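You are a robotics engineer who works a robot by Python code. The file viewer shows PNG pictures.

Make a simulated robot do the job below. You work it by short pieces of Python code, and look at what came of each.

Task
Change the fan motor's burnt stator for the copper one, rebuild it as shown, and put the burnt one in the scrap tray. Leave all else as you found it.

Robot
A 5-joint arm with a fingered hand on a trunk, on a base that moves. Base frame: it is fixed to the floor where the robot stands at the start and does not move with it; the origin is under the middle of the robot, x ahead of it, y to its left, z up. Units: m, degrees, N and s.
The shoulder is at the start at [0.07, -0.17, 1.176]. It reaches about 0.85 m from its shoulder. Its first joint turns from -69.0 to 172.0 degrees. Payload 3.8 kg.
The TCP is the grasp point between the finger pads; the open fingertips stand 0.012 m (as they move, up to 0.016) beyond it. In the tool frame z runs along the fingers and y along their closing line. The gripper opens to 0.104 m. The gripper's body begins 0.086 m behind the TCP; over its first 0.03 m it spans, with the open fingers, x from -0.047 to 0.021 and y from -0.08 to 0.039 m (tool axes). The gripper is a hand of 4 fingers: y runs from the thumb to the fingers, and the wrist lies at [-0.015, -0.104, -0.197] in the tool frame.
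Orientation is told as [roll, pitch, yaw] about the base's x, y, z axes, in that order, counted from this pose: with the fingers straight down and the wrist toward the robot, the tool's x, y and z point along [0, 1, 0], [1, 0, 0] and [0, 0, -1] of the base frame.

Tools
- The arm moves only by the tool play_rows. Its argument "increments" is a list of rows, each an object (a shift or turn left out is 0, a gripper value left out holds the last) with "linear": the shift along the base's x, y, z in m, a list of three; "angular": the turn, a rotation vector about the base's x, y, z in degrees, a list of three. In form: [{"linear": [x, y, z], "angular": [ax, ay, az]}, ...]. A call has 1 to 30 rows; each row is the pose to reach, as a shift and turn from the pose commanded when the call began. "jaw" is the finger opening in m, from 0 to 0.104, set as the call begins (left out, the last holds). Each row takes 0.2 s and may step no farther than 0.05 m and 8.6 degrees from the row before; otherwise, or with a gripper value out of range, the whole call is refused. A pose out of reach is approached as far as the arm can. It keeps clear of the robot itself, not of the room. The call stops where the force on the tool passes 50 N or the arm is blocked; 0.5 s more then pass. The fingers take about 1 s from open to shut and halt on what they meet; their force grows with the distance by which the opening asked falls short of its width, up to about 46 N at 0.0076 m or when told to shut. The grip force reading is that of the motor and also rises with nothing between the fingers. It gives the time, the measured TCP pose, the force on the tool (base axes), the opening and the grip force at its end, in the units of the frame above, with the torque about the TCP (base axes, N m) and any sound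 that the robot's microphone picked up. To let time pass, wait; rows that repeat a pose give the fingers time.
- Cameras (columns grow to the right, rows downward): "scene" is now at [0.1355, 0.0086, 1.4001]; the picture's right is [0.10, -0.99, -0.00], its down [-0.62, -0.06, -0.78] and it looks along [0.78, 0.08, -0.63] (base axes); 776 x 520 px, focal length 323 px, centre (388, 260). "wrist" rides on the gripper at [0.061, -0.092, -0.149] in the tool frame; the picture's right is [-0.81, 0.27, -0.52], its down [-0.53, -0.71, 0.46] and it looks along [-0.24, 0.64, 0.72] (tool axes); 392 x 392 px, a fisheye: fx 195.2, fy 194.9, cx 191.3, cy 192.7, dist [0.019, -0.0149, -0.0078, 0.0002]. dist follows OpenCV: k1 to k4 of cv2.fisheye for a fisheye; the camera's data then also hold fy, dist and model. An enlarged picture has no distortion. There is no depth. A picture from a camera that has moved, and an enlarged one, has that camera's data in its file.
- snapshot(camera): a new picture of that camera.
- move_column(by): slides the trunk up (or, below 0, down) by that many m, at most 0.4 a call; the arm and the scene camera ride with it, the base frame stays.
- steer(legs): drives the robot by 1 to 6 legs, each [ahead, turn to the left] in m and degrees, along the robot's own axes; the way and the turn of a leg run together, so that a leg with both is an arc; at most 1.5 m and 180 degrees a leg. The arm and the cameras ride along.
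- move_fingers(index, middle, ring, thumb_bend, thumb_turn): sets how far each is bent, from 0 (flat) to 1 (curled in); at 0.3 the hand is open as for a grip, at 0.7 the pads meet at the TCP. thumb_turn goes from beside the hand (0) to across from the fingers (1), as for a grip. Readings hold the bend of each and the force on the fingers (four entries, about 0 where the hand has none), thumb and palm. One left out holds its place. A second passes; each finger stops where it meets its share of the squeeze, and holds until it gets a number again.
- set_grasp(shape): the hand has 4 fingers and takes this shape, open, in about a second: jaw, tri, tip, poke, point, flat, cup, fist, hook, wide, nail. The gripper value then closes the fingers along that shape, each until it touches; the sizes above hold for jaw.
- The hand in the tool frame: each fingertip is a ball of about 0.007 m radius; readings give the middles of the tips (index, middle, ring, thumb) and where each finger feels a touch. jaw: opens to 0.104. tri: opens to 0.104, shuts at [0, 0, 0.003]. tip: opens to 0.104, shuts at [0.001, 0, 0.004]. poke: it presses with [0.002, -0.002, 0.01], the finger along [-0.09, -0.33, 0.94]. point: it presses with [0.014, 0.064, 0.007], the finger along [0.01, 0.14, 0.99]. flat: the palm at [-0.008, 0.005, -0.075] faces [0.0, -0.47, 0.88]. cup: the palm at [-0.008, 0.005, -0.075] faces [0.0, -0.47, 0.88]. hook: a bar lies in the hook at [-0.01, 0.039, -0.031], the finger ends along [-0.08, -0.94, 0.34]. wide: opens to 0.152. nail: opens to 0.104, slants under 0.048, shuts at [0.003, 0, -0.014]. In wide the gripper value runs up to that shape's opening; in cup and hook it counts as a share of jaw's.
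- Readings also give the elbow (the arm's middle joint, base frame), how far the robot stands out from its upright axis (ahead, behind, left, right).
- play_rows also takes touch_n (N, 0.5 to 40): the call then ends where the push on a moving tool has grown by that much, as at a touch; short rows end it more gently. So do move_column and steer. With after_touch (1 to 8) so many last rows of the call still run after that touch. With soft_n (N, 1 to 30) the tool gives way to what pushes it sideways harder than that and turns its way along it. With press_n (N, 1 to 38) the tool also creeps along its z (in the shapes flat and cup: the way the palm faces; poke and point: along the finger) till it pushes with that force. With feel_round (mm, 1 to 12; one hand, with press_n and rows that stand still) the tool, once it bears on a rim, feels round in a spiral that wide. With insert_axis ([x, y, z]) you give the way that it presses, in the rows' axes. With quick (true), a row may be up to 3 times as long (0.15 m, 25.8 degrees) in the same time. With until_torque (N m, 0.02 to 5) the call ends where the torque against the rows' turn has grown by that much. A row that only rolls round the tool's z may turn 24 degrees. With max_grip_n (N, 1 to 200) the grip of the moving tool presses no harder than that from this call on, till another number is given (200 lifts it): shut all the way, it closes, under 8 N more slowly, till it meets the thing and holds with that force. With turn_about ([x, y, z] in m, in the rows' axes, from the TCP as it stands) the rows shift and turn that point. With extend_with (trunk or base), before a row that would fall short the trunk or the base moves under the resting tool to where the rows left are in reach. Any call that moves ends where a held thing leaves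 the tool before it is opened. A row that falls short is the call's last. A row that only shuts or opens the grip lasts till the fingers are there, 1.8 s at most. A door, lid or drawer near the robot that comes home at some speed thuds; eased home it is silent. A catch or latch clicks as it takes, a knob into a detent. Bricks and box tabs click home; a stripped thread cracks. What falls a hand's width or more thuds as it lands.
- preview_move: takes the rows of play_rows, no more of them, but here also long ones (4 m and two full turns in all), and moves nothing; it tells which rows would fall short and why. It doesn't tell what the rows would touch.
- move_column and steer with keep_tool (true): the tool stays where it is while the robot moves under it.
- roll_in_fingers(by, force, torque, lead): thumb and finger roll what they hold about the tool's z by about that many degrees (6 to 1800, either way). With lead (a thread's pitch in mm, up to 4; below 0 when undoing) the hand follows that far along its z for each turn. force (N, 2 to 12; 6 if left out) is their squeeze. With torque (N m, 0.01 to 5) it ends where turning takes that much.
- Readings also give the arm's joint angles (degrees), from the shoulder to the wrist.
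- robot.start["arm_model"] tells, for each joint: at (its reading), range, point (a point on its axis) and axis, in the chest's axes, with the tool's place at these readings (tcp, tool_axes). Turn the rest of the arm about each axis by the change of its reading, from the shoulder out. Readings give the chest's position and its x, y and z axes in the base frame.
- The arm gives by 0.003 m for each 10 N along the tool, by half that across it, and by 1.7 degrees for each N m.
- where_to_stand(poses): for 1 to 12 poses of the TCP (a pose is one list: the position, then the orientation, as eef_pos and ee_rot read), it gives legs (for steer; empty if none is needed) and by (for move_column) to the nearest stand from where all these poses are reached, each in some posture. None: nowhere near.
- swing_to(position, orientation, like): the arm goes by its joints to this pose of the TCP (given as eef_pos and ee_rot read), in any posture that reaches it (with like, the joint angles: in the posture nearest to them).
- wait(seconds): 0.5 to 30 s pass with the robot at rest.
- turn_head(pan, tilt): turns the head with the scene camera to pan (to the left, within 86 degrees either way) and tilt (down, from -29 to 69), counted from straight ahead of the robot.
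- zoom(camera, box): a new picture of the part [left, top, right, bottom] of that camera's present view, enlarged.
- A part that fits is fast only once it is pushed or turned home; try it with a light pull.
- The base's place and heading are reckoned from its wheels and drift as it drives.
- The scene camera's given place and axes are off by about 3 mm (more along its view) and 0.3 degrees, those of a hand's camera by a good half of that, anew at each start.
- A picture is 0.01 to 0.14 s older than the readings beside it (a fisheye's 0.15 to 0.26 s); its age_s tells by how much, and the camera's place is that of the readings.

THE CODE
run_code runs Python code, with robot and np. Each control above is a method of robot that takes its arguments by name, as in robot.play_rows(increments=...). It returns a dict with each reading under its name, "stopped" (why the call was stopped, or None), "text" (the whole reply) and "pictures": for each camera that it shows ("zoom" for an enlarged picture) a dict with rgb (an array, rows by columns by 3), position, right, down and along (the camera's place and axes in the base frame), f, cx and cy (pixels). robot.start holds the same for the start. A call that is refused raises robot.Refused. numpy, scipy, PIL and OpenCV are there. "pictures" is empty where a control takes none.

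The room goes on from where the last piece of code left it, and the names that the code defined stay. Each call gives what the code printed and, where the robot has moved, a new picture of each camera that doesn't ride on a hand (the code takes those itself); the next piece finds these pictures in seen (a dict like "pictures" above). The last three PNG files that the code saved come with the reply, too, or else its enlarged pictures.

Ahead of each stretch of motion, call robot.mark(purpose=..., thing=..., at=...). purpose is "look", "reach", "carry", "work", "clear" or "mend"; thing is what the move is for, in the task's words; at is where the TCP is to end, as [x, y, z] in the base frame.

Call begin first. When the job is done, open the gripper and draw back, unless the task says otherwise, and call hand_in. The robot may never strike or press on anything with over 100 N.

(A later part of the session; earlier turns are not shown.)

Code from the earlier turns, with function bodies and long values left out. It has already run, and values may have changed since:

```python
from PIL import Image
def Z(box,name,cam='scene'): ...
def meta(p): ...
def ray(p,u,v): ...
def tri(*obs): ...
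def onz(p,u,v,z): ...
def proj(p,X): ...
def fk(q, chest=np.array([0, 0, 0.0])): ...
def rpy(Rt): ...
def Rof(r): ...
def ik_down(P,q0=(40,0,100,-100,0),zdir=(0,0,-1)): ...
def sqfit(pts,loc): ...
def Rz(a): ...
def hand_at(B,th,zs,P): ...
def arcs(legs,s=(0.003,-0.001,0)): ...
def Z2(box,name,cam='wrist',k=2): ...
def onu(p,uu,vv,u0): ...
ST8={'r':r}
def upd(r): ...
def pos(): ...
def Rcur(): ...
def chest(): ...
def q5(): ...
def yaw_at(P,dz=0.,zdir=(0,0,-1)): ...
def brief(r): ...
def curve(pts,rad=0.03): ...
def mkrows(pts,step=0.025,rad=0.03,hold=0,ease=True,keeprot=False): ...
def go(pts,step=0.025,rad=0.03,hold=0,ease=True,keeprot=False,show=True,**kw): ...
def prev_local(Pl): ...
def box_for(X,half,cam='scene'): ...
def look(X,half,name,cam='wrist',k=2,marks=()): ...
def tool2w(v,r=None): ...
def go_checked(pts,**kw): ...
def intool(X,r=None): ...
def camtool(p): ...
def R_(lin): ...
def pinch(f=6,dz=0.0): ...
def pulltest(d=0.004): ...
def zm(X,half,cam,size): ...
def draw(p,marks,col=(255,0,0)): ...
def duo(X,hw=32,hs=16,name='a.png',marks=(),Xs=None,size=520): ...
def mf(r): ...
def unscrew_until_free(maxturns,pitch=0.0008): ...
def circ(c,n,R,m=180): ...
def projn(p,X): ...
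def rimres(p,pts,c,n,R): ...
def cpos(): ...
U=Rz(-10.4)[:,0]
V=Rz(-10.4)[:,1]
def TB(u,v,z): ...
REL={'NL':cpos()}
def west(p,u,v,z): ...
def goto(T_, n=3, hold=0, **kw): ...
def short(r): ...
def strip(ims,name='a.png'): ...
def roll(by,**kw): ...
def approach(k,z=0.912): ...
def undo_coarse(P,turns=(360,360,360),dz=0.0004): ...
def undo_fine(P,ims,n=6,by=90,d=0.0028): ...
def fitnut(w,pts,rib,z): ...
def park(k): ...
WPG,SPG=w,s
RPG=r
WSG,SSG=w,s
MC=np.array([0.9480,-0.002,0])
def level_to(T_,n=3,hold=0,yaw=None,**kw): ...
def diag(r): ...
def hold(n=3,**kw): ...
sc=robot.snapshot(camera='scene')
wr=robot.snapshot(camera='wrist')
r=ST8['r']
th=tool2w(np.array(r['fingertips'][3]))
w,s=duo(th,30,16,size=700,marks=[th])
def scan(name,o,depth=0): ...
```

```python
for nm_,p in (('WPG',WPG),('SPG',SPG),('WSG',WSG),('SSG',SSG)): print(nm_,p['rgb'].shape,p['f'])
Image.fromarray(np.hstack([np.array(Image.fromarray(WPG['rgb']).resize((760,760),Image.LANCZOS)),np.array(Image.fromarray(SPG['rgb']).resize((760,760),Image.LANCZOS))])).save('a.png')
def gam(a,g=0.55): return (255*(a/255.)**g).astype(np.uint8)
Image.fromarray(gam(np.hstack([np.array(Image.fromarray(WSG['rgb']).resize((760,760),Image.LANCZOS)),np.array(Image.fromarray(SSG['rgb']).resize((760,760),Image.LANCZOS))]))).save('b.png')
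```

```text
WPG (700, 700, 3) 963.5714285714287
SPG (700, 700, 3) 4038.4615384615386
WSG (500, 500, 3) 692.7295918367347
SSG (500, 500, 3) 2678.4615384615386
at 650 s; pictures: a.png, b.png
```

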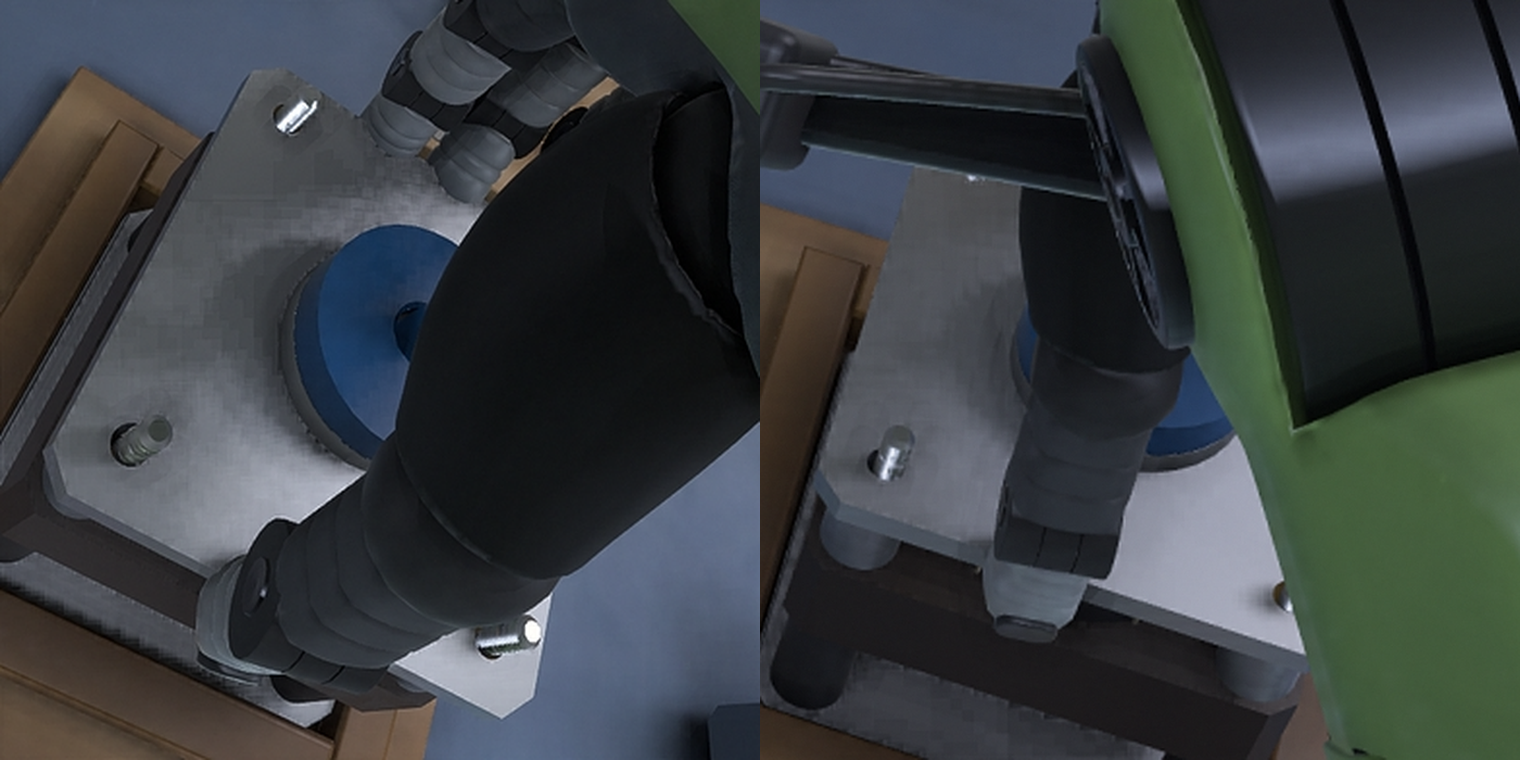

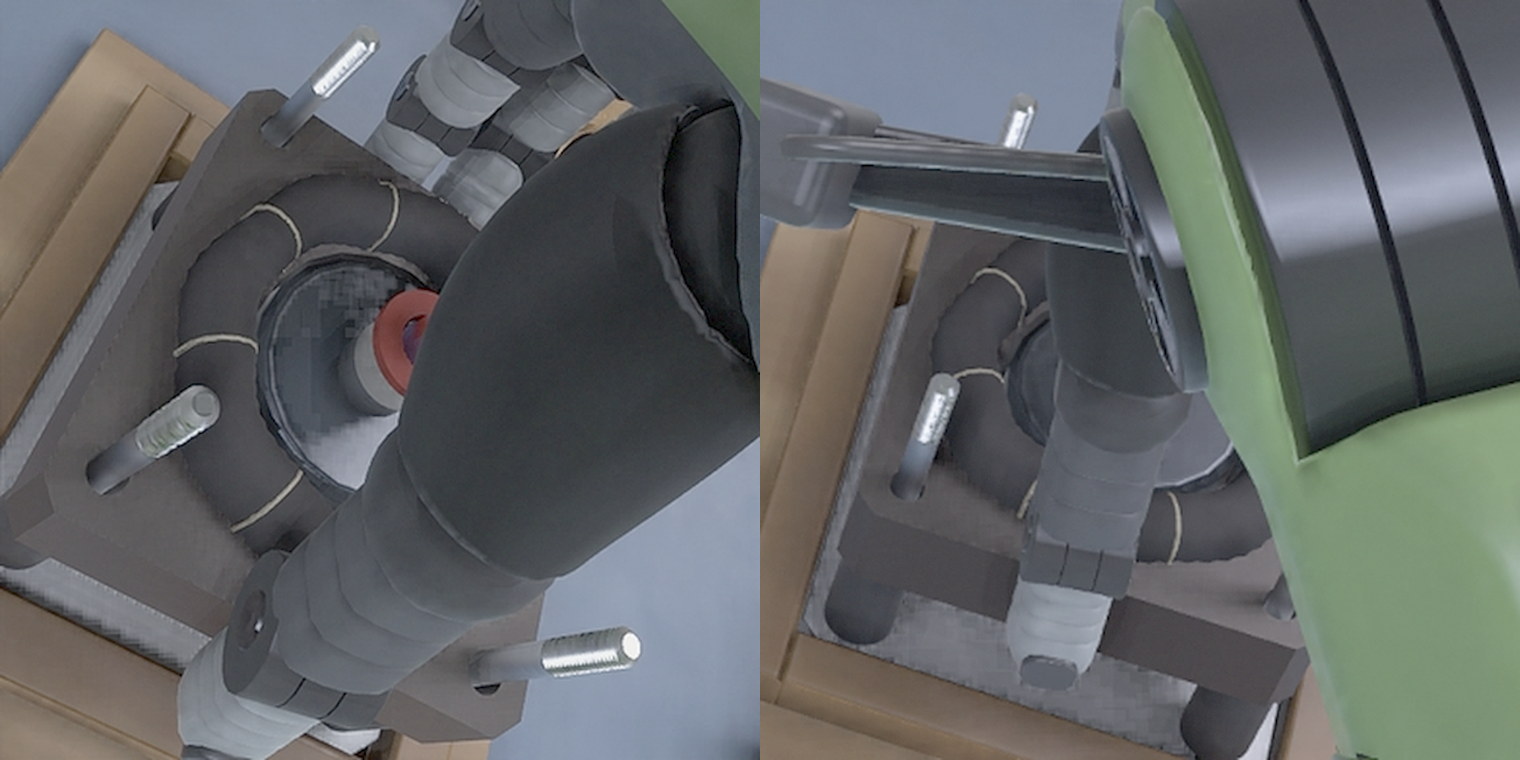

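```python
LOG=[]
def d2(r,tag=''):
    LOG.append((tag,{k:v for k,v in r.items() if k not in('pictures',)}))
    p=np.array(r['eef_pos']);uv=np.array([(p[:2]-MC[:2])@U[:2],(p[:2]-MC[:2])@V[:2]])
    tp=r['fingertips'];tc=r.get('touch') or [None]*4
    print(tag,'t%.1f'%r['t'],'uvz %.1f %.1f %.1f'%(uv[0]*1e3,uv[1]*1e3,p[2]*1e3),'F',mf(r).round(1),'op %.1f'%(r['opening']*1e3),'gf',r['grasp_force'],'ff',r['finger forces'],'b',r['bend'],r['stopped'] or '')
    print('      tips',' '.join('(%.1f %.1f %.1f)'%tuple(np.array(t)*1e3) for t in tp),' touch-tip',' '.join('-' if c is None else '(%.1f %.1f %.1f)'%tuple((np.array(c)-t)*1e3) for c,t in zip(tc,tp)))
    return r
print(U,V,MC)
robot.mark(purpose='mend',thing='burnt stator',at=[0.950,0.003,0.8605])
for i in range(6):
    r=upd(robot.play_rows(increments=[R_(-0.001*np.array([U[0],U[1],0]))]*1));d2(r,'back%d'%i)
```

```text
[ 0.9836 -0.1805  0.    ] [0.1805 0.9836 0.    ] [ 0.948 -0.002  0.   ]
back0 t649.9 uvz 6.6 5.3 860.7 F [-2.2 -0.4 -0.3] op 80.8 gf 0.1 ff [0.0, 0.0, 0.1, 0.0, 2.7, 0.0] b [0.39, 0.39, 0.39, 0.39, 0.98] 
      tips (6.2 48.3 3.9) (-11.6 48.3 3.2) (-28.2 48.4 -0.3) (0.2 -49.2 2.3)  touch-tip - - - (0.1 2.5 -0.1)
back1 t650.6 uvz 4.6 5.0 860.9 F [-1.3  0.6  0.5] op 81.6 gf 0.1 ff [0.1, 0.0, 0.0, 0.1, 1.5, 0.0] b [0.39, 0.39, 0.39, 0.39, 0.99] 
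      tips (6.2 48.3 3.9) (-11.6 48.3 3.2) (-28.2 48.4 -0.3) (-0.6 -47.9 2.6)  touch-tip - - - (1.0 4.6 -0.3)
back2 t651.9 uvz 3.4 5.3 859.3 F [-0.3  0.5 -0.1] op 82.7 gf 0.0 ff [0.0, 0.0, 0.1, 0.1, 0.0, 0.1] b [0.39, 0.39, 0.39, 0.38, 0.99] 
      tips (6.2 48.3 3.9) (-11.6 48.3 3.2) (-28.2 48.4 -0.3) (0.4 -49.5 2.9)  touch-tip - - - -
back3 t652.3 uvz 3.5 5.2 859.2 F [ 0.5  0.5 -0.3] op 82.7 gf 0.0 ff [0.0, 0.0, 0.1, 0.1, 0.0, 0.0] b [0.39, 0.39, 0.39, 0.38, 0.99] 
      tips (6.2 48.3 3.9) (-11.6 48.3 3.2) (-28.2 48.4 -0.3) (0.4 -49.5 2.9)  touch-tip - - - -
back4 t652.7 uvz 1.6 5.4 858.3 F [-0.2  0.8  0.1] op 82.7 gf 0.0 ff [0.0, 0.0, 0.0, 0.1, 0.1, 0.0] b [0.39, 0.39, 0.39, 0.38, 0.99] 
      tips (6.2 48.3 3.9) (-11.6 48.3 3.2) (-28.2 48.4 -0.3) (0.4 -49.5 2.9)  touch-tip - - - -
back5 t653.1 uvz 0.3 5.2 858.6 F [ 1.  -0.7  0. ] op 82.9 gf 0.0 ff [0.2, 0.2, 0.1, 0.0, 0.0, 0.1] b [0.39, 0.38, 0.39, 0.38, 0.99] 
      tips (6.2 48.3 3.9) (-11.6 48.3 3.2) (-28.2 48.4 -0.3) (0.4 -49.5 2.9)  touch-tip - - - -
at 653 s; pictures: scene
```

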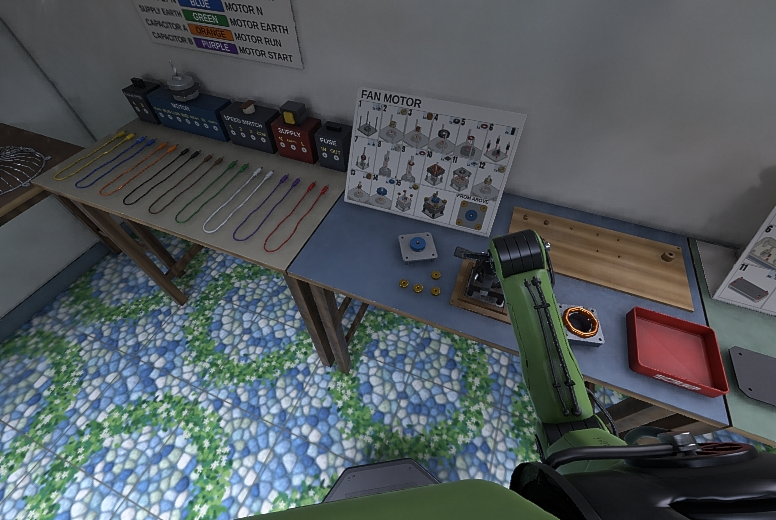

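```python
T=TB(0.0065,0.005,0.852);print(T)
robot.mark(purpose='reach',thing='burnt stator',at=[float(x) for x in T])
p0=cpos();d=T-p0
rows=[R_(d*np.array([t,t,0])*s_+np.array([0,0,d[2]*t])) for t,s_ in((0.25,0.0),(0.5,0.3),(0.8,0.8),(1,1),(1,1))]
r=upd(robot.play_rows(increments=rows,jaw=0.104,max_grip_n=8,touch_n=4));d2(r,'down')
```

```text
[0.9553 0.0017 0.852 ]
down t654.3 uvz 5.9 7.5 852.6 F [ 0.1 -0.2  1.1] op 97.6 gf 0.0 ff [0.1, 0.1, 0.0, 0.0, 0.0, 1.1] b [0.3, 0.3, 0.3, 0.35, 0.97] 
      tips (6.3 58.0 3.2) (-11.3 59.3 4.7) (-27.5 58.6 0.0) (0.4 -60.1 0.5)  touch-tip - - - -
at 655 s; pictures: scene
```

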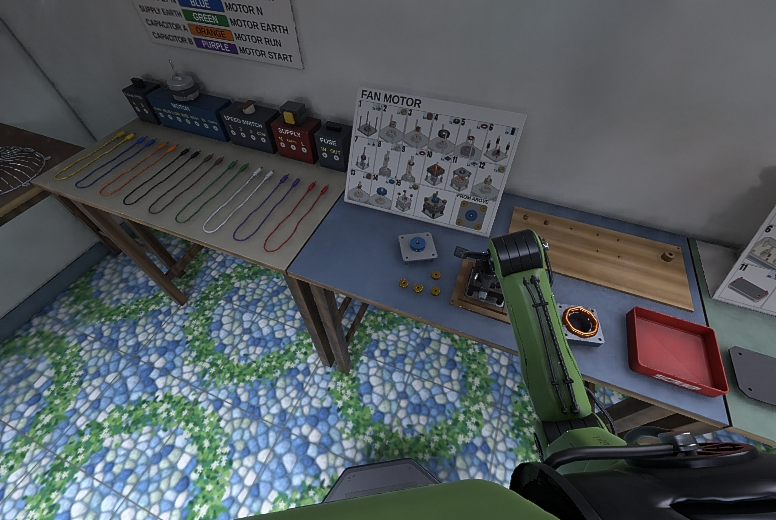

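```python
r=upd(robot.move_fingers(index=0.7,middle=0.7,ring=0.7,thumb_bend=0.7));d2(r,'mf')
for l in r['text'].split('\n'):
    if l.split(':')[0] not in robot.start: print('  >',l)
for i in range(4):
    r=upd(robot.wait(seconds=0.5));d2(r,'w%d'%i)
w,s=duo(np.array([0.948,-0.002,0.86]),70,36,size=700)
```

```text
mf t657.9 uvz 5.3 7.0 851.9 F [-2.6 -0.   1.6] op 76.7 gf 4.0 ff [1.2, 0.0, 0.9, 0.0, 5.0, 0.7] b [0.4, 0.4, 0.43, 0.34, 0.97] 
      tips (9.4 42.2 6.8) (-13.3 45.1 6.3) (-32.1 41.9 1.6) (1.8 -49.0 5.3)  touch-tip (0.3 -5.8 -4.1) - (1.1 -4.8 0.7) (-0.1 4.1 -10.0)
  > mean force: [-2.61, -0.03, 1.61]
  > touch: [[0.0097, 0.0364, 0.0027], -, [-0.031, 0.0371, 0.0023], [0.0017, -0.0449, -0.0047]]
w0 t658.4 uvz 5.9 6.3 855.8 F [-1.7  0.   3.8] op 77.6 gf 0.5 ff [0.0, 0.0, 0.0, 0.0, 0.1, 0.2] b [0.4, 0.43, 0.44, 0.32, 0.98] 
      tips (9.0 41.2 6.9) (-13.2 40.3 6.0) (-32.0 40.0 1.7) (0.9 -50.8 4.4)  touch-tip - - - -
w1 t659.3 uvz 7.3 6.1 856.0 F [-0.9  0.2  6.9] op 77.8 gf 2.0 ff [0.1, 0.2, 0.3, 0.1, 3.7, 0.0] b [0.4, 0.43, 0.45, 0.32, 0.98] 
      tips (7.6 40.3 6.9) (-12.0 39.7 8.1) (-31.7 39.2 1.8) (0.6 -51.9 4.0)  touch-tip - - - (0.4 5.3 -6.2)
w2 t660.0 uvz 7.4 6.2 855.9 F [-0.6  0.1  7.6] op 77.7 gf 0.2 ff [0.1, 0.1, 0.0, 0.1, 0.0, 0.1] b [0.4, 0.44, 0.45, 0.33, 0.98] 
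      tips (7.6 40.3 6.9) (-12.0 39.7 8.1) (-31.7 39.2 1.8) (0.6 -51.9 4.0)  touch-tip - - - -
w3 t660.7 uvz 7.4 6.0 855.8 F [-0.6  0.2  6.7] op 77.7 gf 1.7 ff [0.1, 0.2, 0.2, 0.0, 3.3, 0.0] b [0.4, 0.44, 0.45, 0.33, 0.98] 
      tips (7.6 40.3 6.9) (-12.0 39.7 8.1) (-31.7 39.2 1.8) (0.6 -51.9 4.0)  touch-tip - - - (0.7 5.4 -5.6)
at 661 s; pictures: scene, a.png
```

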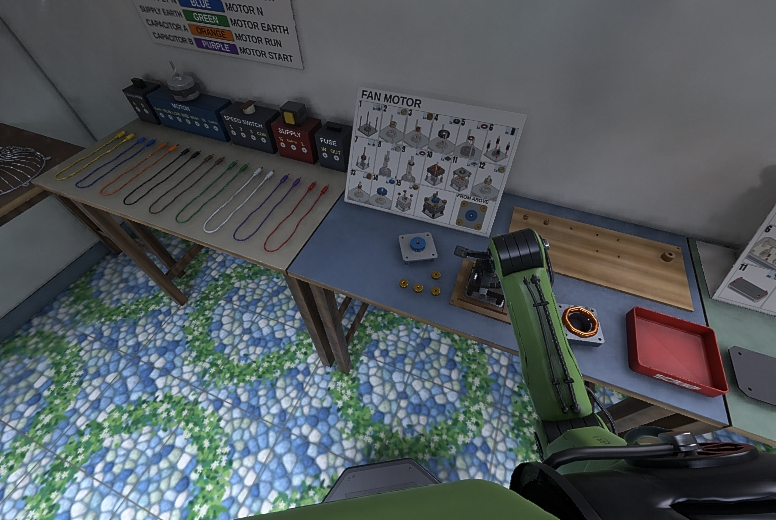

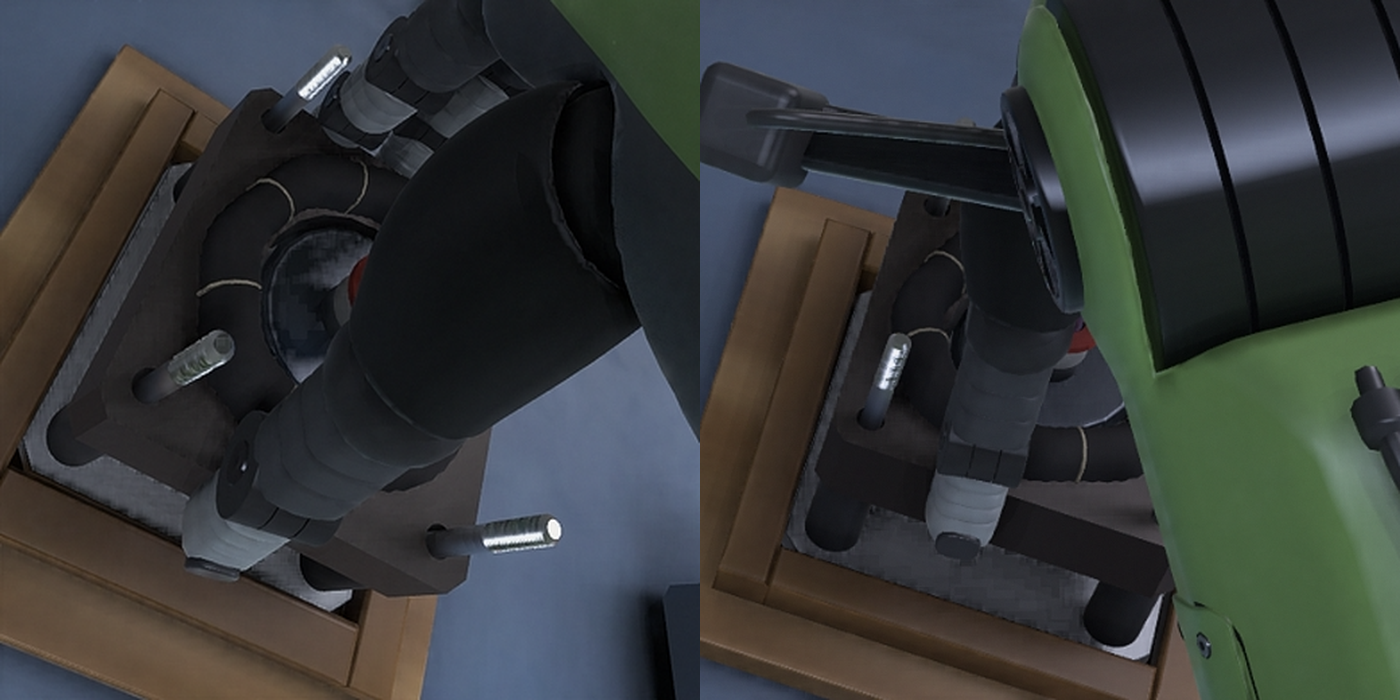

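```python
for tag,r_ in LOG:
    print(tag,r_['force'],r_.get('mean force'),r_['wrist_torque'],r_['ee_rot'],r_['joint angles'],r_.get('sound'))
print(ST8['r']['text'])
w,s=duo(np.array([0.948,-0.002,0.86]),50,26,size=800)
Image.fromarray(gam(np.array(Image.open('a.png')))).save('a.png')
```

```text
back0 [-2.2, -0.4, -0.3] None [-0.03, -0.06, -0.01] [-0.1, -0.1, -10.8] [10.5, 19.2, 0.0, 113.8, 0.0, -92.2, 32.1] None
back1 [-1.3, 0.6, 0.5] None [-0.01, -0.01, 0.03] [-0.1, -0.1, -10.8] [10.4, 19.2, 0.0, 114.2, 0.0, -92.4, 32.1] None
back2 [-0.3, 0.5, -0.1] None [0.02, -0.03, 0.01] [0.0, 0.0, -10.8] [10.1, 19.1, 0.0, 114.4, 0.0, -92.6, 32.2] None
back3 [0.5, 0.5, -0.3] None [-0.01, -0.01, 0.01] [0.0, 0.0, -10.8] [10.1, 19.1, 0.0, 114.4, 0.0, -92.5, 32.2] None
back4 [-0.2, 0.8, 0.1] None [0.0, 0.0, 0.01] [0.1, 0.0, -10.7] [9.9, 19.0, 0.0, 114.5, 0.0, -92.4, 32.2] None
back5 [1.0, -0.7, 0.0] None [0.01, 0.04, 0.0] [0.1, -0.1, -10.7] [9.7, 19.1, 0.0, 114.7, 0.0, -92.4, 32.3] None
down [0.1, -0.2, 1.1] None [0.03, 0.0, 0.01] [0.2, 0.0, -10.7] [10.1, 18.9, 0.0, 112.9, 0.0, -91.0, 32.2] None
mf [-2.4, -0.2, 2.0] [-2.61, -0.03, 1.61] [0.01, -0.01, 0.07] [0.2, 0.1, -10.7] [10.1, 18.8, 0.0, 113.0, 0.0, -91.2, 32.1] None
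w0 [0.0, 0.8, 6.1] [-1.73, 0.02, 3.82] [-0.05, 0.17, 0.03] [0.2, -0.7, -10.6] [10.0, 19.0, 0.0, 113.4, 0.0, -90.9, 32.2] None
w1 [0.7, 0.6, 9.5] [-0.88, 0.17, 6.9] [0.09, 0.03, 0.03] [0.1, -0.4, -10.6] [10.3, 19.0, 0.0, 113.2, 0.0, -91.1, 32.1] None
w2 [-0.7, 0.9, 6.5] [-0.56, 0.13, 7.63] [-0.03, -0.02, -0.03] [0.2, -0.4, -10.6] [10.3, 19.0, 0.0, 113.2, 0.0, -91.1, 32.1] None
w3 [-0.3, -0.8, 7.7] [-0.61, 0.19, 6.74] [0.04, -0.15, 0.04] [0.2, -0.5, -10.6] [10.2, 19.0, 0.0, 113.3, 0.0, -91.0, 32.2] None
t: 660.7
eef_pos: [0.9564, 0.0026, 0.8558]
ee_rot: [0.2, -0.5, -10.6]
force: [-0.3, -0.8, 7.7]
mean force: [-0.61, 0.19, 6.74]
wrist_torque: [0.04, -0.15, 0.04]
opening: 0.0777
grasp_force: 1.7
shape: fingers
bend: [0.4, 0.44, 0.45, 0.33, 0.98]
finger forces: [0.1, 0.2, 0.2, 0.0, 3.3, 0.0]
fingertips: [[0.0076, 0.0403, 0.0069], [-0.012, 0.0397, 0.0081], [-0.0317, 0.0392, 0.0018], [0.0006, -0.0519, 0.004]]
touch: [-, -, -, [0.0013, -0.0465, -0.0016]]
joint angles: [10.2, 19.0, 0.0, 113.3, 0.0, -91.0, 32.2]
elbow: [0.6193, -0.1021, 0.9254]
trunk travel left (down, up): [-0.688, 0.252]
robot x, y, heading: [0.3781, 0.1087, 19.3]
stands out: [0.564, 0.272, 0.309, 0.359]
chest position: [0.3783, 0.1108, 1.2347]
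chest axes: [[0.9433, 0.332, 0.0008], [-0.332, 0.9433, -0.0003], [-0.0009, 0.0, 1.0]]
head pan, tilt: [-8.0, 52.0]
at 661 s; pictures: a.png
```

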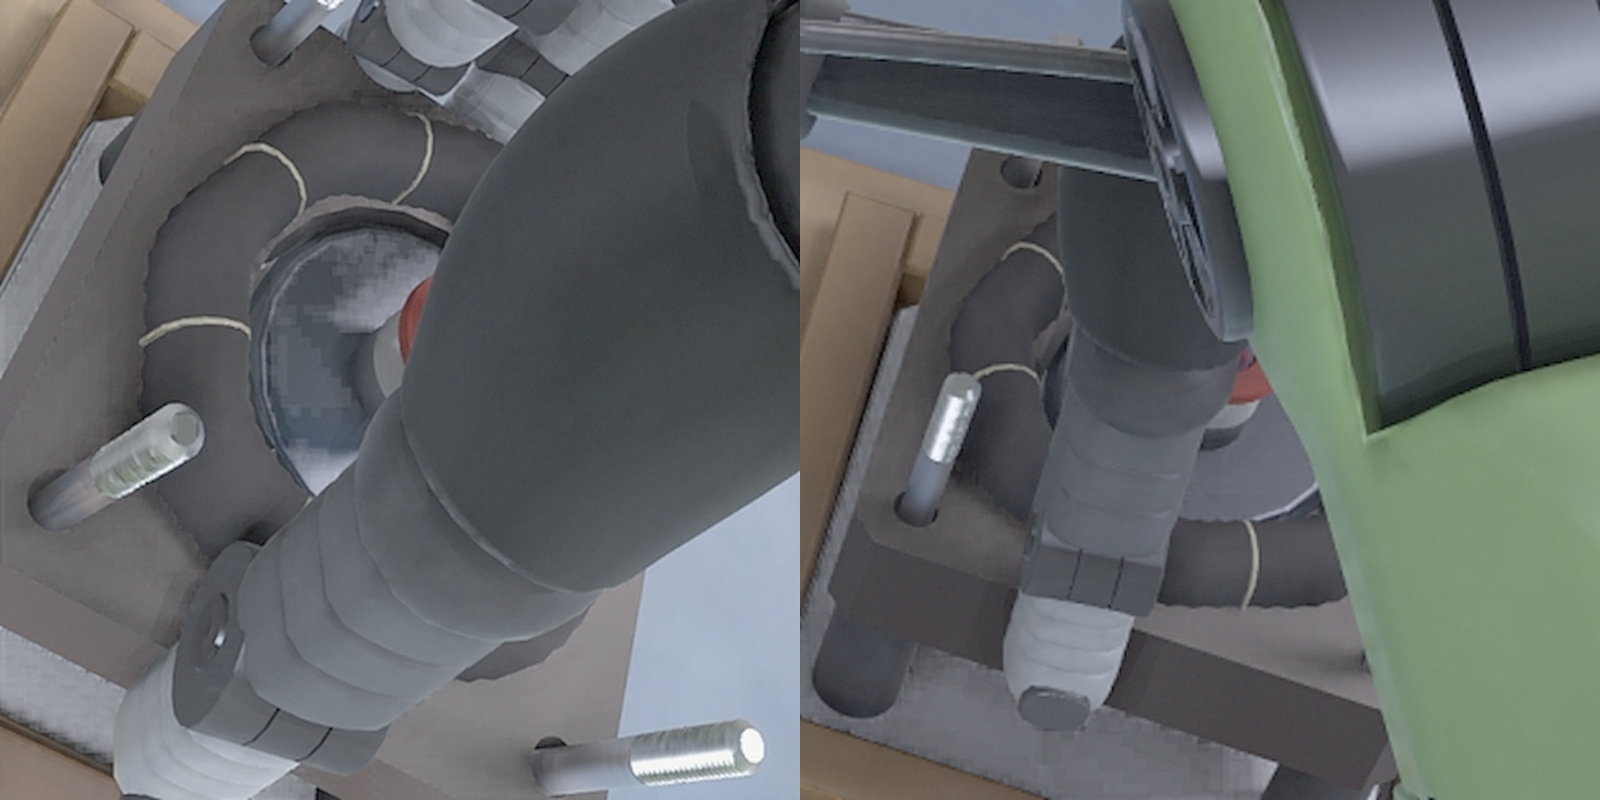

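```python
ims=[]
for i in range(10):
    r=upd(robot.wait(seconds=0.5));LOG.append(('s',{k:v for k,v in r.items() if k!='pictures'}))
    tc=r.get('touch') or [None]*4
    print(r['t'],r['force'],r['wrist_torque'],r['finger forces'],[None if c is None else [round(x*1e3,1) for x in c] for c in tc],[round(t[1]*1e3,1) for t in r['fingertips']])
    if i<4: ims.append(zm(np.array([0.985,-0.008,0.862]),22,'wrist',400)['rgb'])
Image.fromarray(gam(np.hstack(ims))).save('a.png')
```

```text
661.2 [0.9, 1.0, 6.2] [-0.02, 0.18, 0.03] [0.0, 0.0, 0.0, 0.0, 0.0, 0.0] [None, None, None, None] [40.3, 39.7, 39.2, -52.2]
662.2 [-0.3, -0.6, 3.3] [-0.03, 0.05, 0.01] [0.0, 0.0, 0.0, 0.0, 0.1, 0.4] [None, None, None, None] [39.5, 39.7, 39.2, -51.7]
662.7 [1.4, -1.1, 6.1] [-0.05, 0.05, -0.02] [0.1, 0.0, 0.0, 0.0, 0.0, 0.1] [None, None, None, None] [38.9, 39.7, 39.2, -51.7]
663.3 [-0.9, -0.5, 6.9] [-0.01, 0.0, 0.05] [0.3, 0.2, 0.3, 0.1, 3.0, 0.2] [[7.6, 34.6, 3.3], None, None, [1.1, -47.2, -3.9]] [38.9, 39.7, 39.2, -52.6]
663.8 [-1.1, -0.2, 4.6] [-0.03, 0.09, 0.03] [0.0, 0.1, 0.0, 0.0, 0.0, 0.3] [None, None, None, None] [37.6, 39.7, 39.2, -52.6]
664.3 [0.1, -0.5, 5.6] [-0.02, -0.02, -0.01] [0.4, 0.1, 0.3, 0.1, 3.1, 0.2] [[7.3, 34.8, 4.6], None, None, [0.8, -46.7, -3.5]] [37.6, 39.7, 39.2, -52.6]
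664.8 [-0.6, 0.0, 4.5] [-0.04, 0.08, 0.05] [0.1, 0.1, 0.0, 0.0, 0.0, 0.1] [None, None, None, None] [37.6, 39.7, 39.2, -52.6]
665.4 [0.1, 0.0, 5.9] [0.01, 0.0, 0.05] [0.9, 0.1, 0.2, 0.0, 3.2, 0.3] [[5.5, 35.3, 6.5], None, None, [1.2, -46.8, -3.2]] [38.0, 39.7, 39.2, -52.6]
665.9 [-0.7, 0.6, 4.6] [-0.03, 0.07, 0.0] [0.0, 0.0, 0.1, 0.0, 0.0, 0.3] [None, None, None, None] [38.0, 39.7, 39.2, -52.6]
666.4 [0.3, -0.4, 5.9] [-0.03, 0.01, 0.01] [1.0, 0.1, 0.3, 0.1, 3.2, 0.2] [[6.2, 34.9, 6.7], None, None, [1.1, -47.7, -2.6]] [38.0, 39.7, 39.2, -52.6]
at 666 s; pictures: scene, a.png
```

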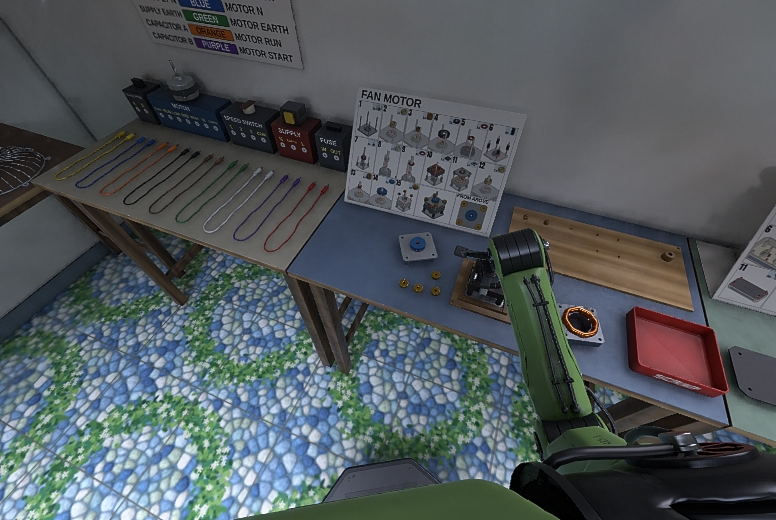

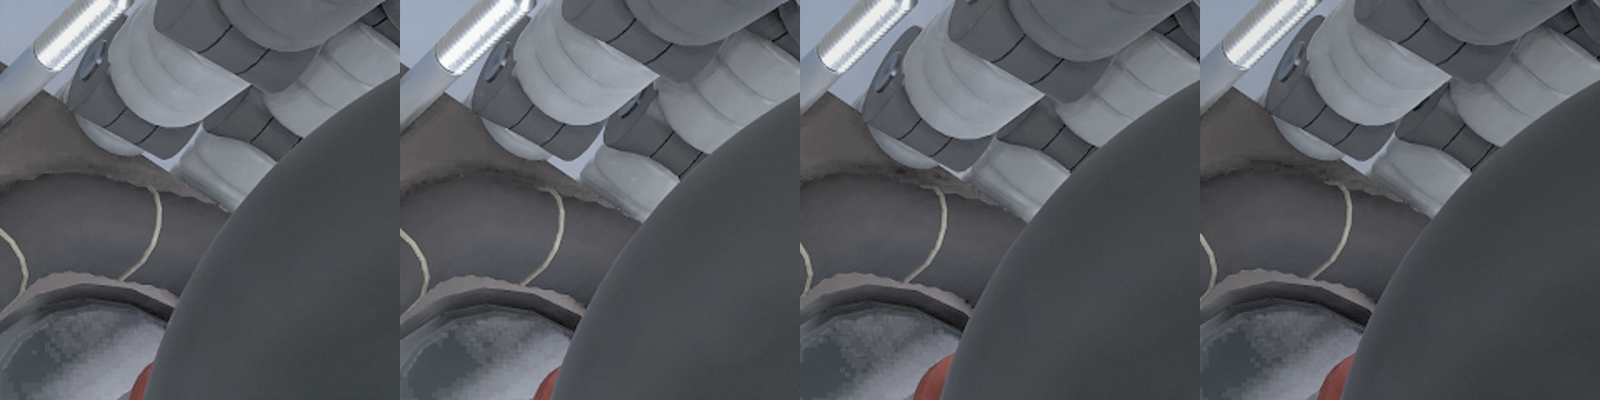

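```python
T=TB(0.001,0.005,0.8565)
robot.mark(purpose='mend',thing='burnt stator',at=[float(x) for x in T])
# commanded pose is about 4 mm below the measured one (hand pushed up)
d=np.array([-0.0052*U[0]-0.001*V[0],-0.0052*U[1]-0.001*V[1],0.0045])
r=upd(robot.play_rows(increments=[R_(d*[0,0,0.6]),R_(d*[0.3,0.3,1]),R_(d*[0.7,0.7,1]),R_(d),R_(d)],jaw=0.090));d2(r,'centre')
r=upd(robot.play_rows(increments=[R_([0,0,0])],max_grip_n=200));d2(r,'c2')
```

```text
centre t667.6 uvz 1.6 4.9 857.1 F [ 1.1 -0.4  1.4] op 91.2 gf 0.1 ff [0.1, 0.1, 0.1, 0.0, 0.1, 0.1] b [0.36, 0.35, 0.36, 0.37, 0.98] 
      tips (6.4 47.7 5.6) (-12.2 52.3 3.5) (-27.4 51.9 -0.6) (1.2 -53.3 3.1)  touch-tip - - - -
c2 t667.9 uvz 1.7 4.8 856.9 F [ 0.9 -0.7  1. ] op 91.3 gf 0.1 ff [0.0, 0.1, 0.0, 0.0, 0.1, 0.1] b [0.36, 0.35, 0.36, 0.37, 0.98] 
      tips (4.7 48.0 5.8) (-12.2 52.3 3.5) (-27.4 51.9 -0.6) (1.2 -53.3 3.1)  touch-tip - - - -
at 668 s; pictures: scene
```

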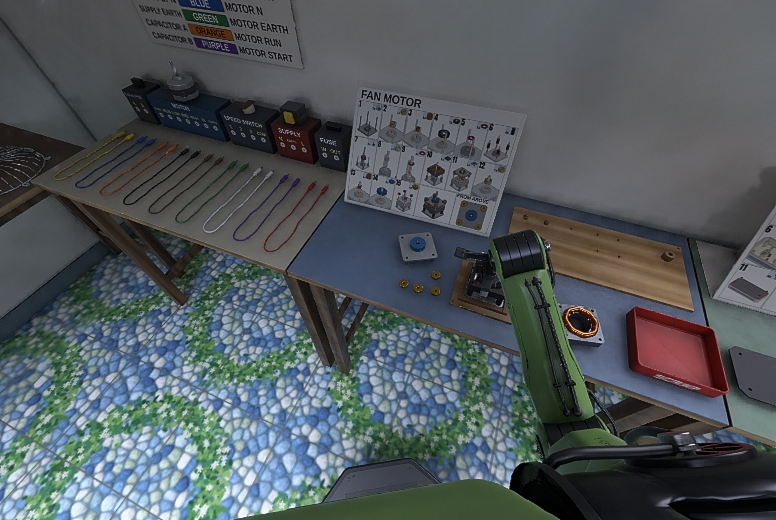

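```python
r=upd(robot.wait(seconds=1.0));d2(r,'w');print(r['wrist_torque'])
tp=[tool2w(np.array(t)) for t in r['fingertips']]
w=zm(np.array([0.985,-0.008,0.875]),34,'wrist',760);w2=zm(np.array([0.915,0.008,0.865]),34,'wrist',760)
Image.fromarray(gam(np.hstack([draw(w,tp),draw(w2,tp)]))).save('a.png')
```

```text
w t668.9 uvz 1.6 4.8 856.8 F [0.7 0.  0.9] op 91.3 gf 0.0 ff [0.0, 0.0, 0.1, 0.1, 0.0, 0.1] b [0.36, 0.35, 0.36, 0.37, 0.98] 
      tips (4.7 48.0 5.8) (-12.2 52.3 3.5) (-27.4 51.9 -0.6) (1.2 -53.3 3.1)  touch-tip - - - -
[0.01, -0.02, 0.0]
at 669 s; pictures: scene, a.png
```

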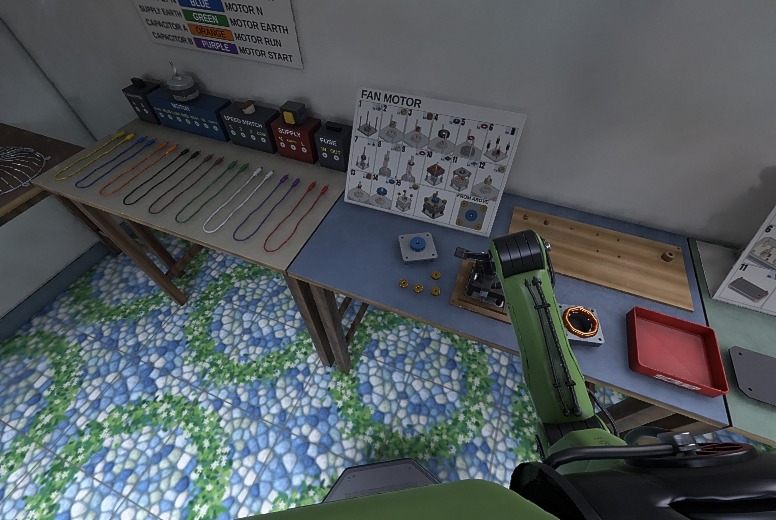

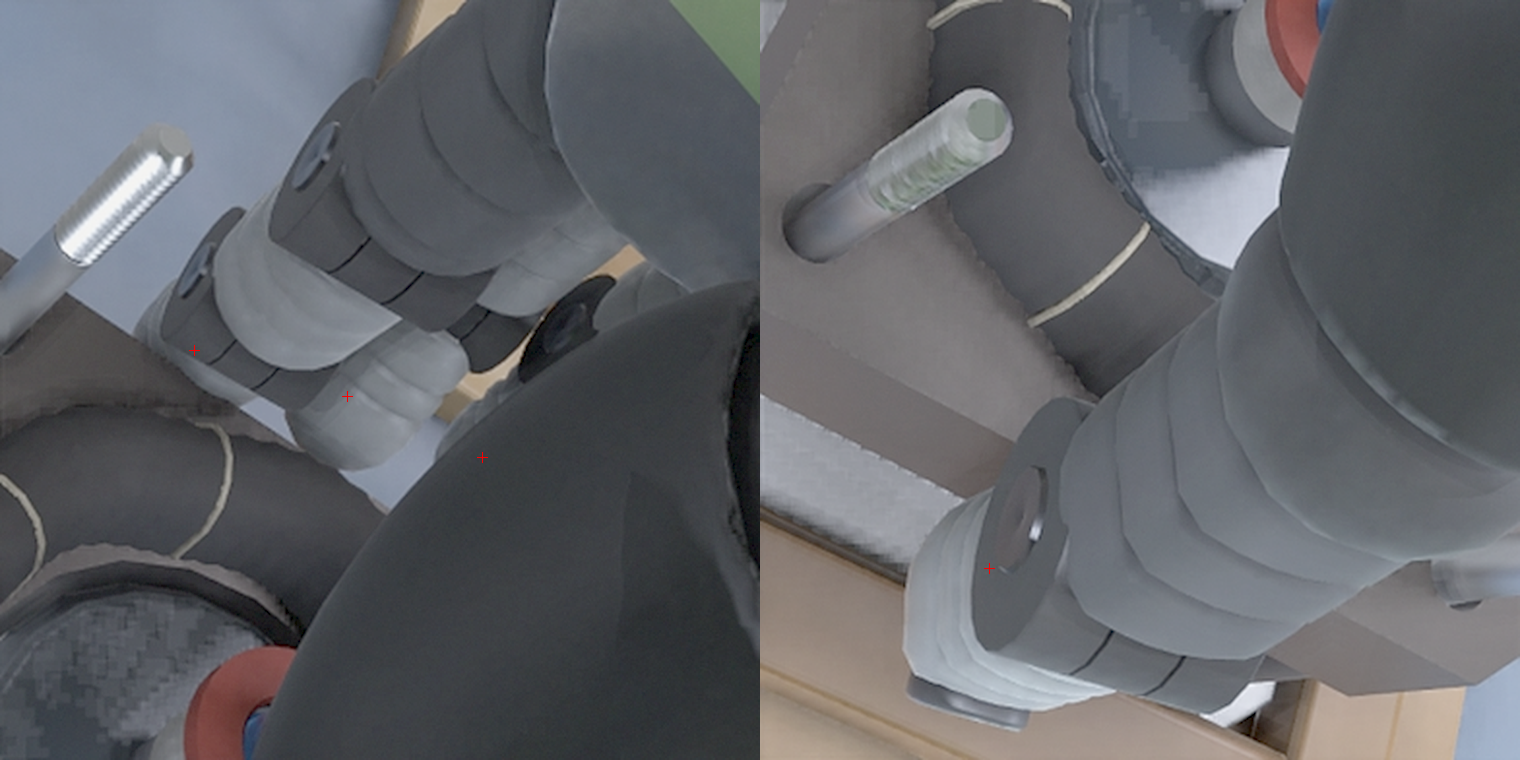

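```python
r=upd(robot.play_rows(increments=[R_([0,0,0])]*2,jaw=0.104));d2(r,'open')
r=upd(robot.wait(seconds=0.5));d2(r,'w');print(r['wrist_torque'])
tp=[tool2w(np.array(t)) for t in r['fingertips']]
w=zm(np.array([0.985,-0.008,0.875]),34,'wrist',600);w2=zm(np.array([0.915,0.008,0.865]),34,'wrist',600)
Image.fromarray(gam(np.hstack([draw(w,tp),draw(w2,tp)]))).save('a.png')
```

```text
open t674.3 uvz 1.5 3.5 856.6 F [ 0.3 -0.1  0.4] op 98.1 gf 0.0 ff [0.0, 0.1, 0.0, 0.0, 0.0, 0.3] b [0.32, 0.3, 0.3, 0.33, 0.97] 
      tips (6.4 55.5 3.4) (-10.9 59.2 3.3) (-27.5 58.7 0.3) (1.0 -59.2 1.9)  touch-tip - - - -
w t674.8 uvz 1.5 3.5 856.6 F [-0.7 -0.2 -0.2] op 98.1 gf 0.0 ff [0.0, 0.0, 0.0, 0.0, 0.0, 0.3] b [0.32, 0.3, 0.3, 0.33, 0.97] 
      tips (6.4 55.5 3.4) (-10.9 59.2 3.3) (-27.5 58.7 0.3) (1.0 -59.2 1.9)  touch-tip - - - -
[0.0, -0.03, 0.0]
at 675 s; pictures: scene, a.png
```

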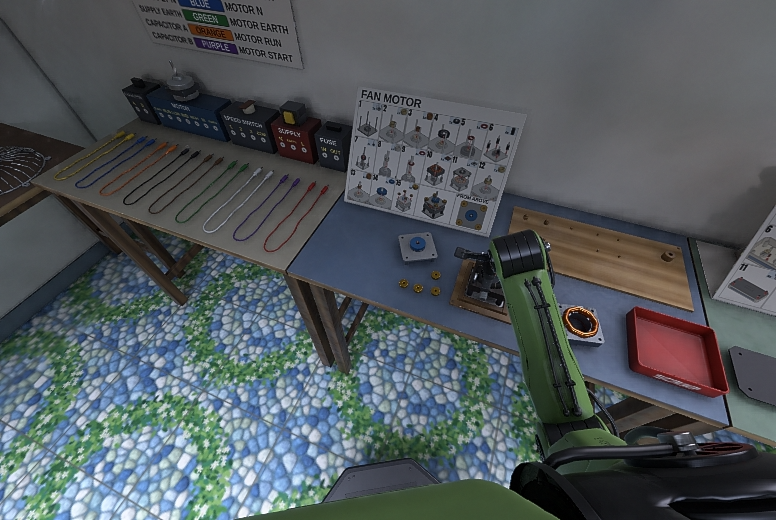

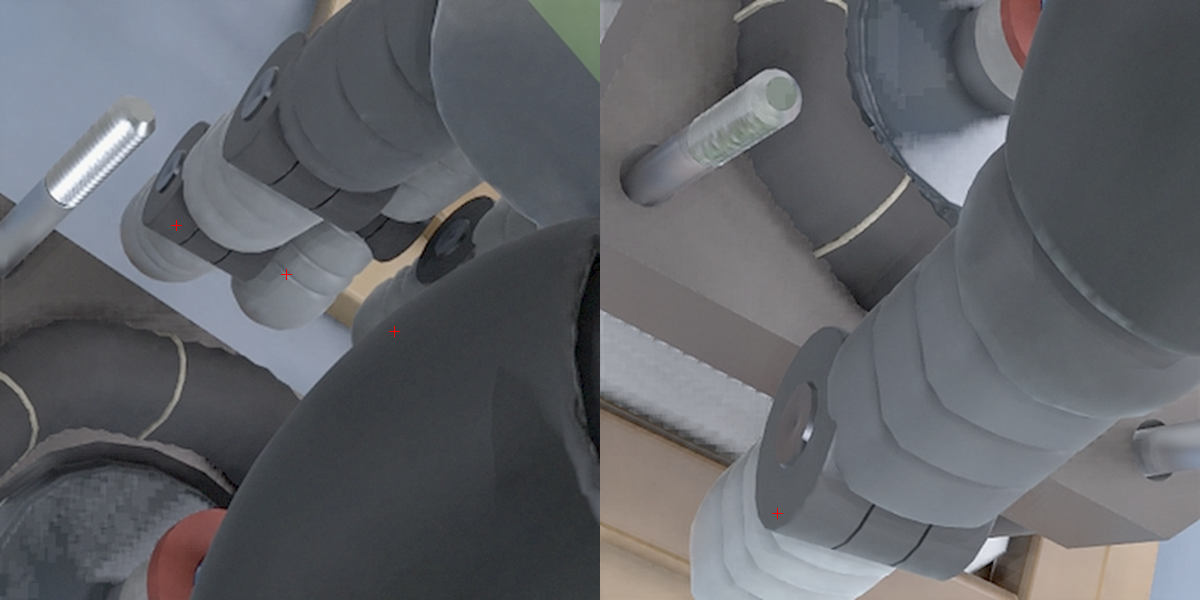

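```python
Rg=Rof(np.array(RPG['ee_rot']));pg=np.array(RPG['eef_pos'])
tp=[pg+Rg@np.array(t) for t in RPG['fingertips']];tc=[pg+Rg@np.array(t) for t in RPG['touch']]
a=draw(WPG,tp);b=draw(SPG,tp)
a=np.array(a);b=np.array(b)
A=Image.fromarray(a).crop((290,0,520,230)).resize((760,760),Image.LANCZOS);Bq=Image.fromarray(b).crop((170,420,400,650)).resize((760,760),Image.LANCZOS)
Image.fromarray(gam(np.hstack([np.array(A),np.array(Bq)]),0.7)).save('a.png')
print(np.array(tp).round(4))
cs=zm(np.array([0.882,-0.189,0.83]),34,'scene',760);cw=zm(np.array([0.882,-0.189,0.83]),45,'wrist',760)
Image.fromarray(gam(np.hstack([cw['rgb'],cs['rgb']]),0.7)).save('b.png')
```

```text
[[ 0.9936  0.0004  0.877 ]
 [ 0.9895 -0.0166  0.877 ]
 [ 0.9864 -0.0316  0.8802]
 [ 0.9043  0.0106  0.8773]]
at 675 s; pictures: a.png, b.png
```

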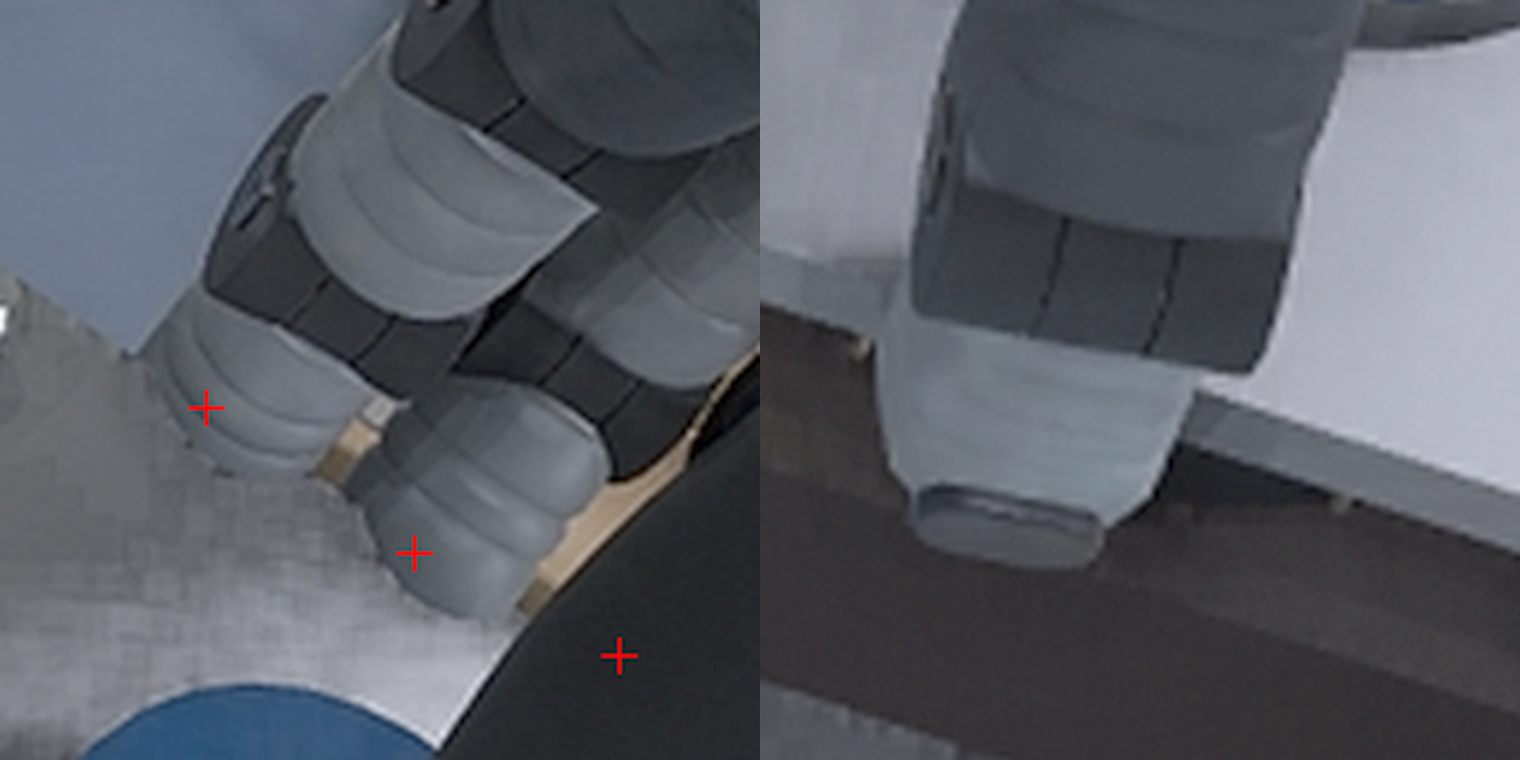

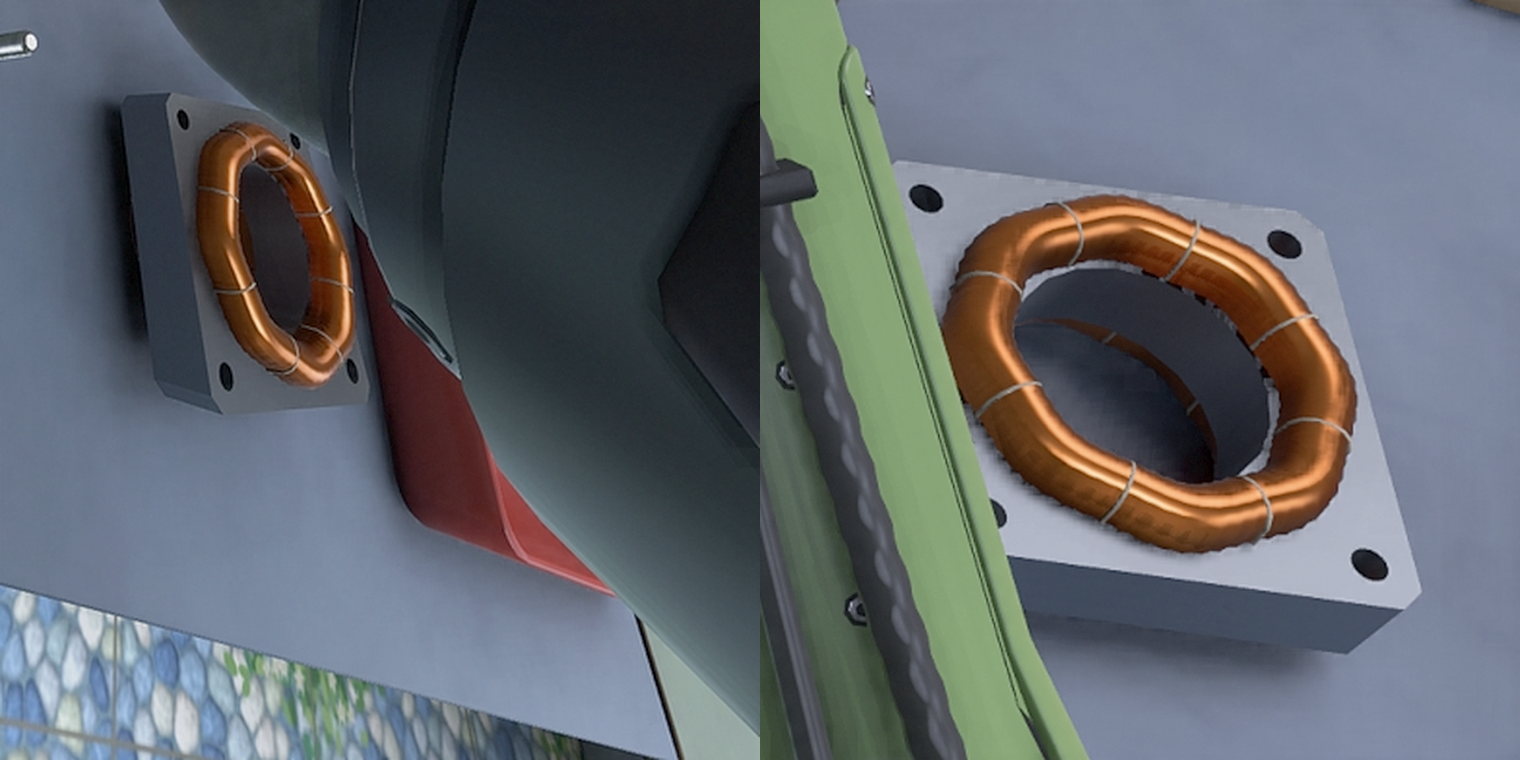

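```python
r=upd(robot.set_grasp(shape='jaw'));d2(r,'jaw')
r=upd(robot.wait(seconds=0.5));d2(r,'w')
tp=[tool2w(np.array(t)) for t in r['fingertips']]
w=zm(np.array([0.985,-0.008,0.875]),34,'wrist',600);w2=zm(np.array([0.915,0.008,0.865]),34,'wrist',600)
Image.fromarray(gam(np.hstack([draw(w,tp),draw(w2,tp)]))).save('a.png')
```

```text
jaw t675.7 uvz 1.5 3.5 856.6 F [-0.5  0.1  0.4] op 98.1 gf 0.0 ff [0.0, 0.1, 0.0, 0.0, 0.1, 0.3] b [0.32, 0.3, 0.3, 0.33, 0.97] 
      tips (6.4 55.5 3.4) (-10.9 59.2 3.3) (-27.5 58.7 0.3) (1.0 -59.2 1.9)  touch-tip - - - -
w t676.2 uvz 1.5 3.5 856.6 F [-0.  -0.3  0.3] op 98.1 gf 0.2 ff [0.1, 0.0, 0.0, 0.0, 0.0, 0.3] b [0.32, 0.3, 0.3, 0.33, 0.97] 
      tips (6.4 55.5 3.4) (-10.9 59.2 3.3) (-27.5 58.7 0.3) (1.0 -59.2 1.9)  touch-tip - - - -
at 676 s; pictures: scene, a.png
```

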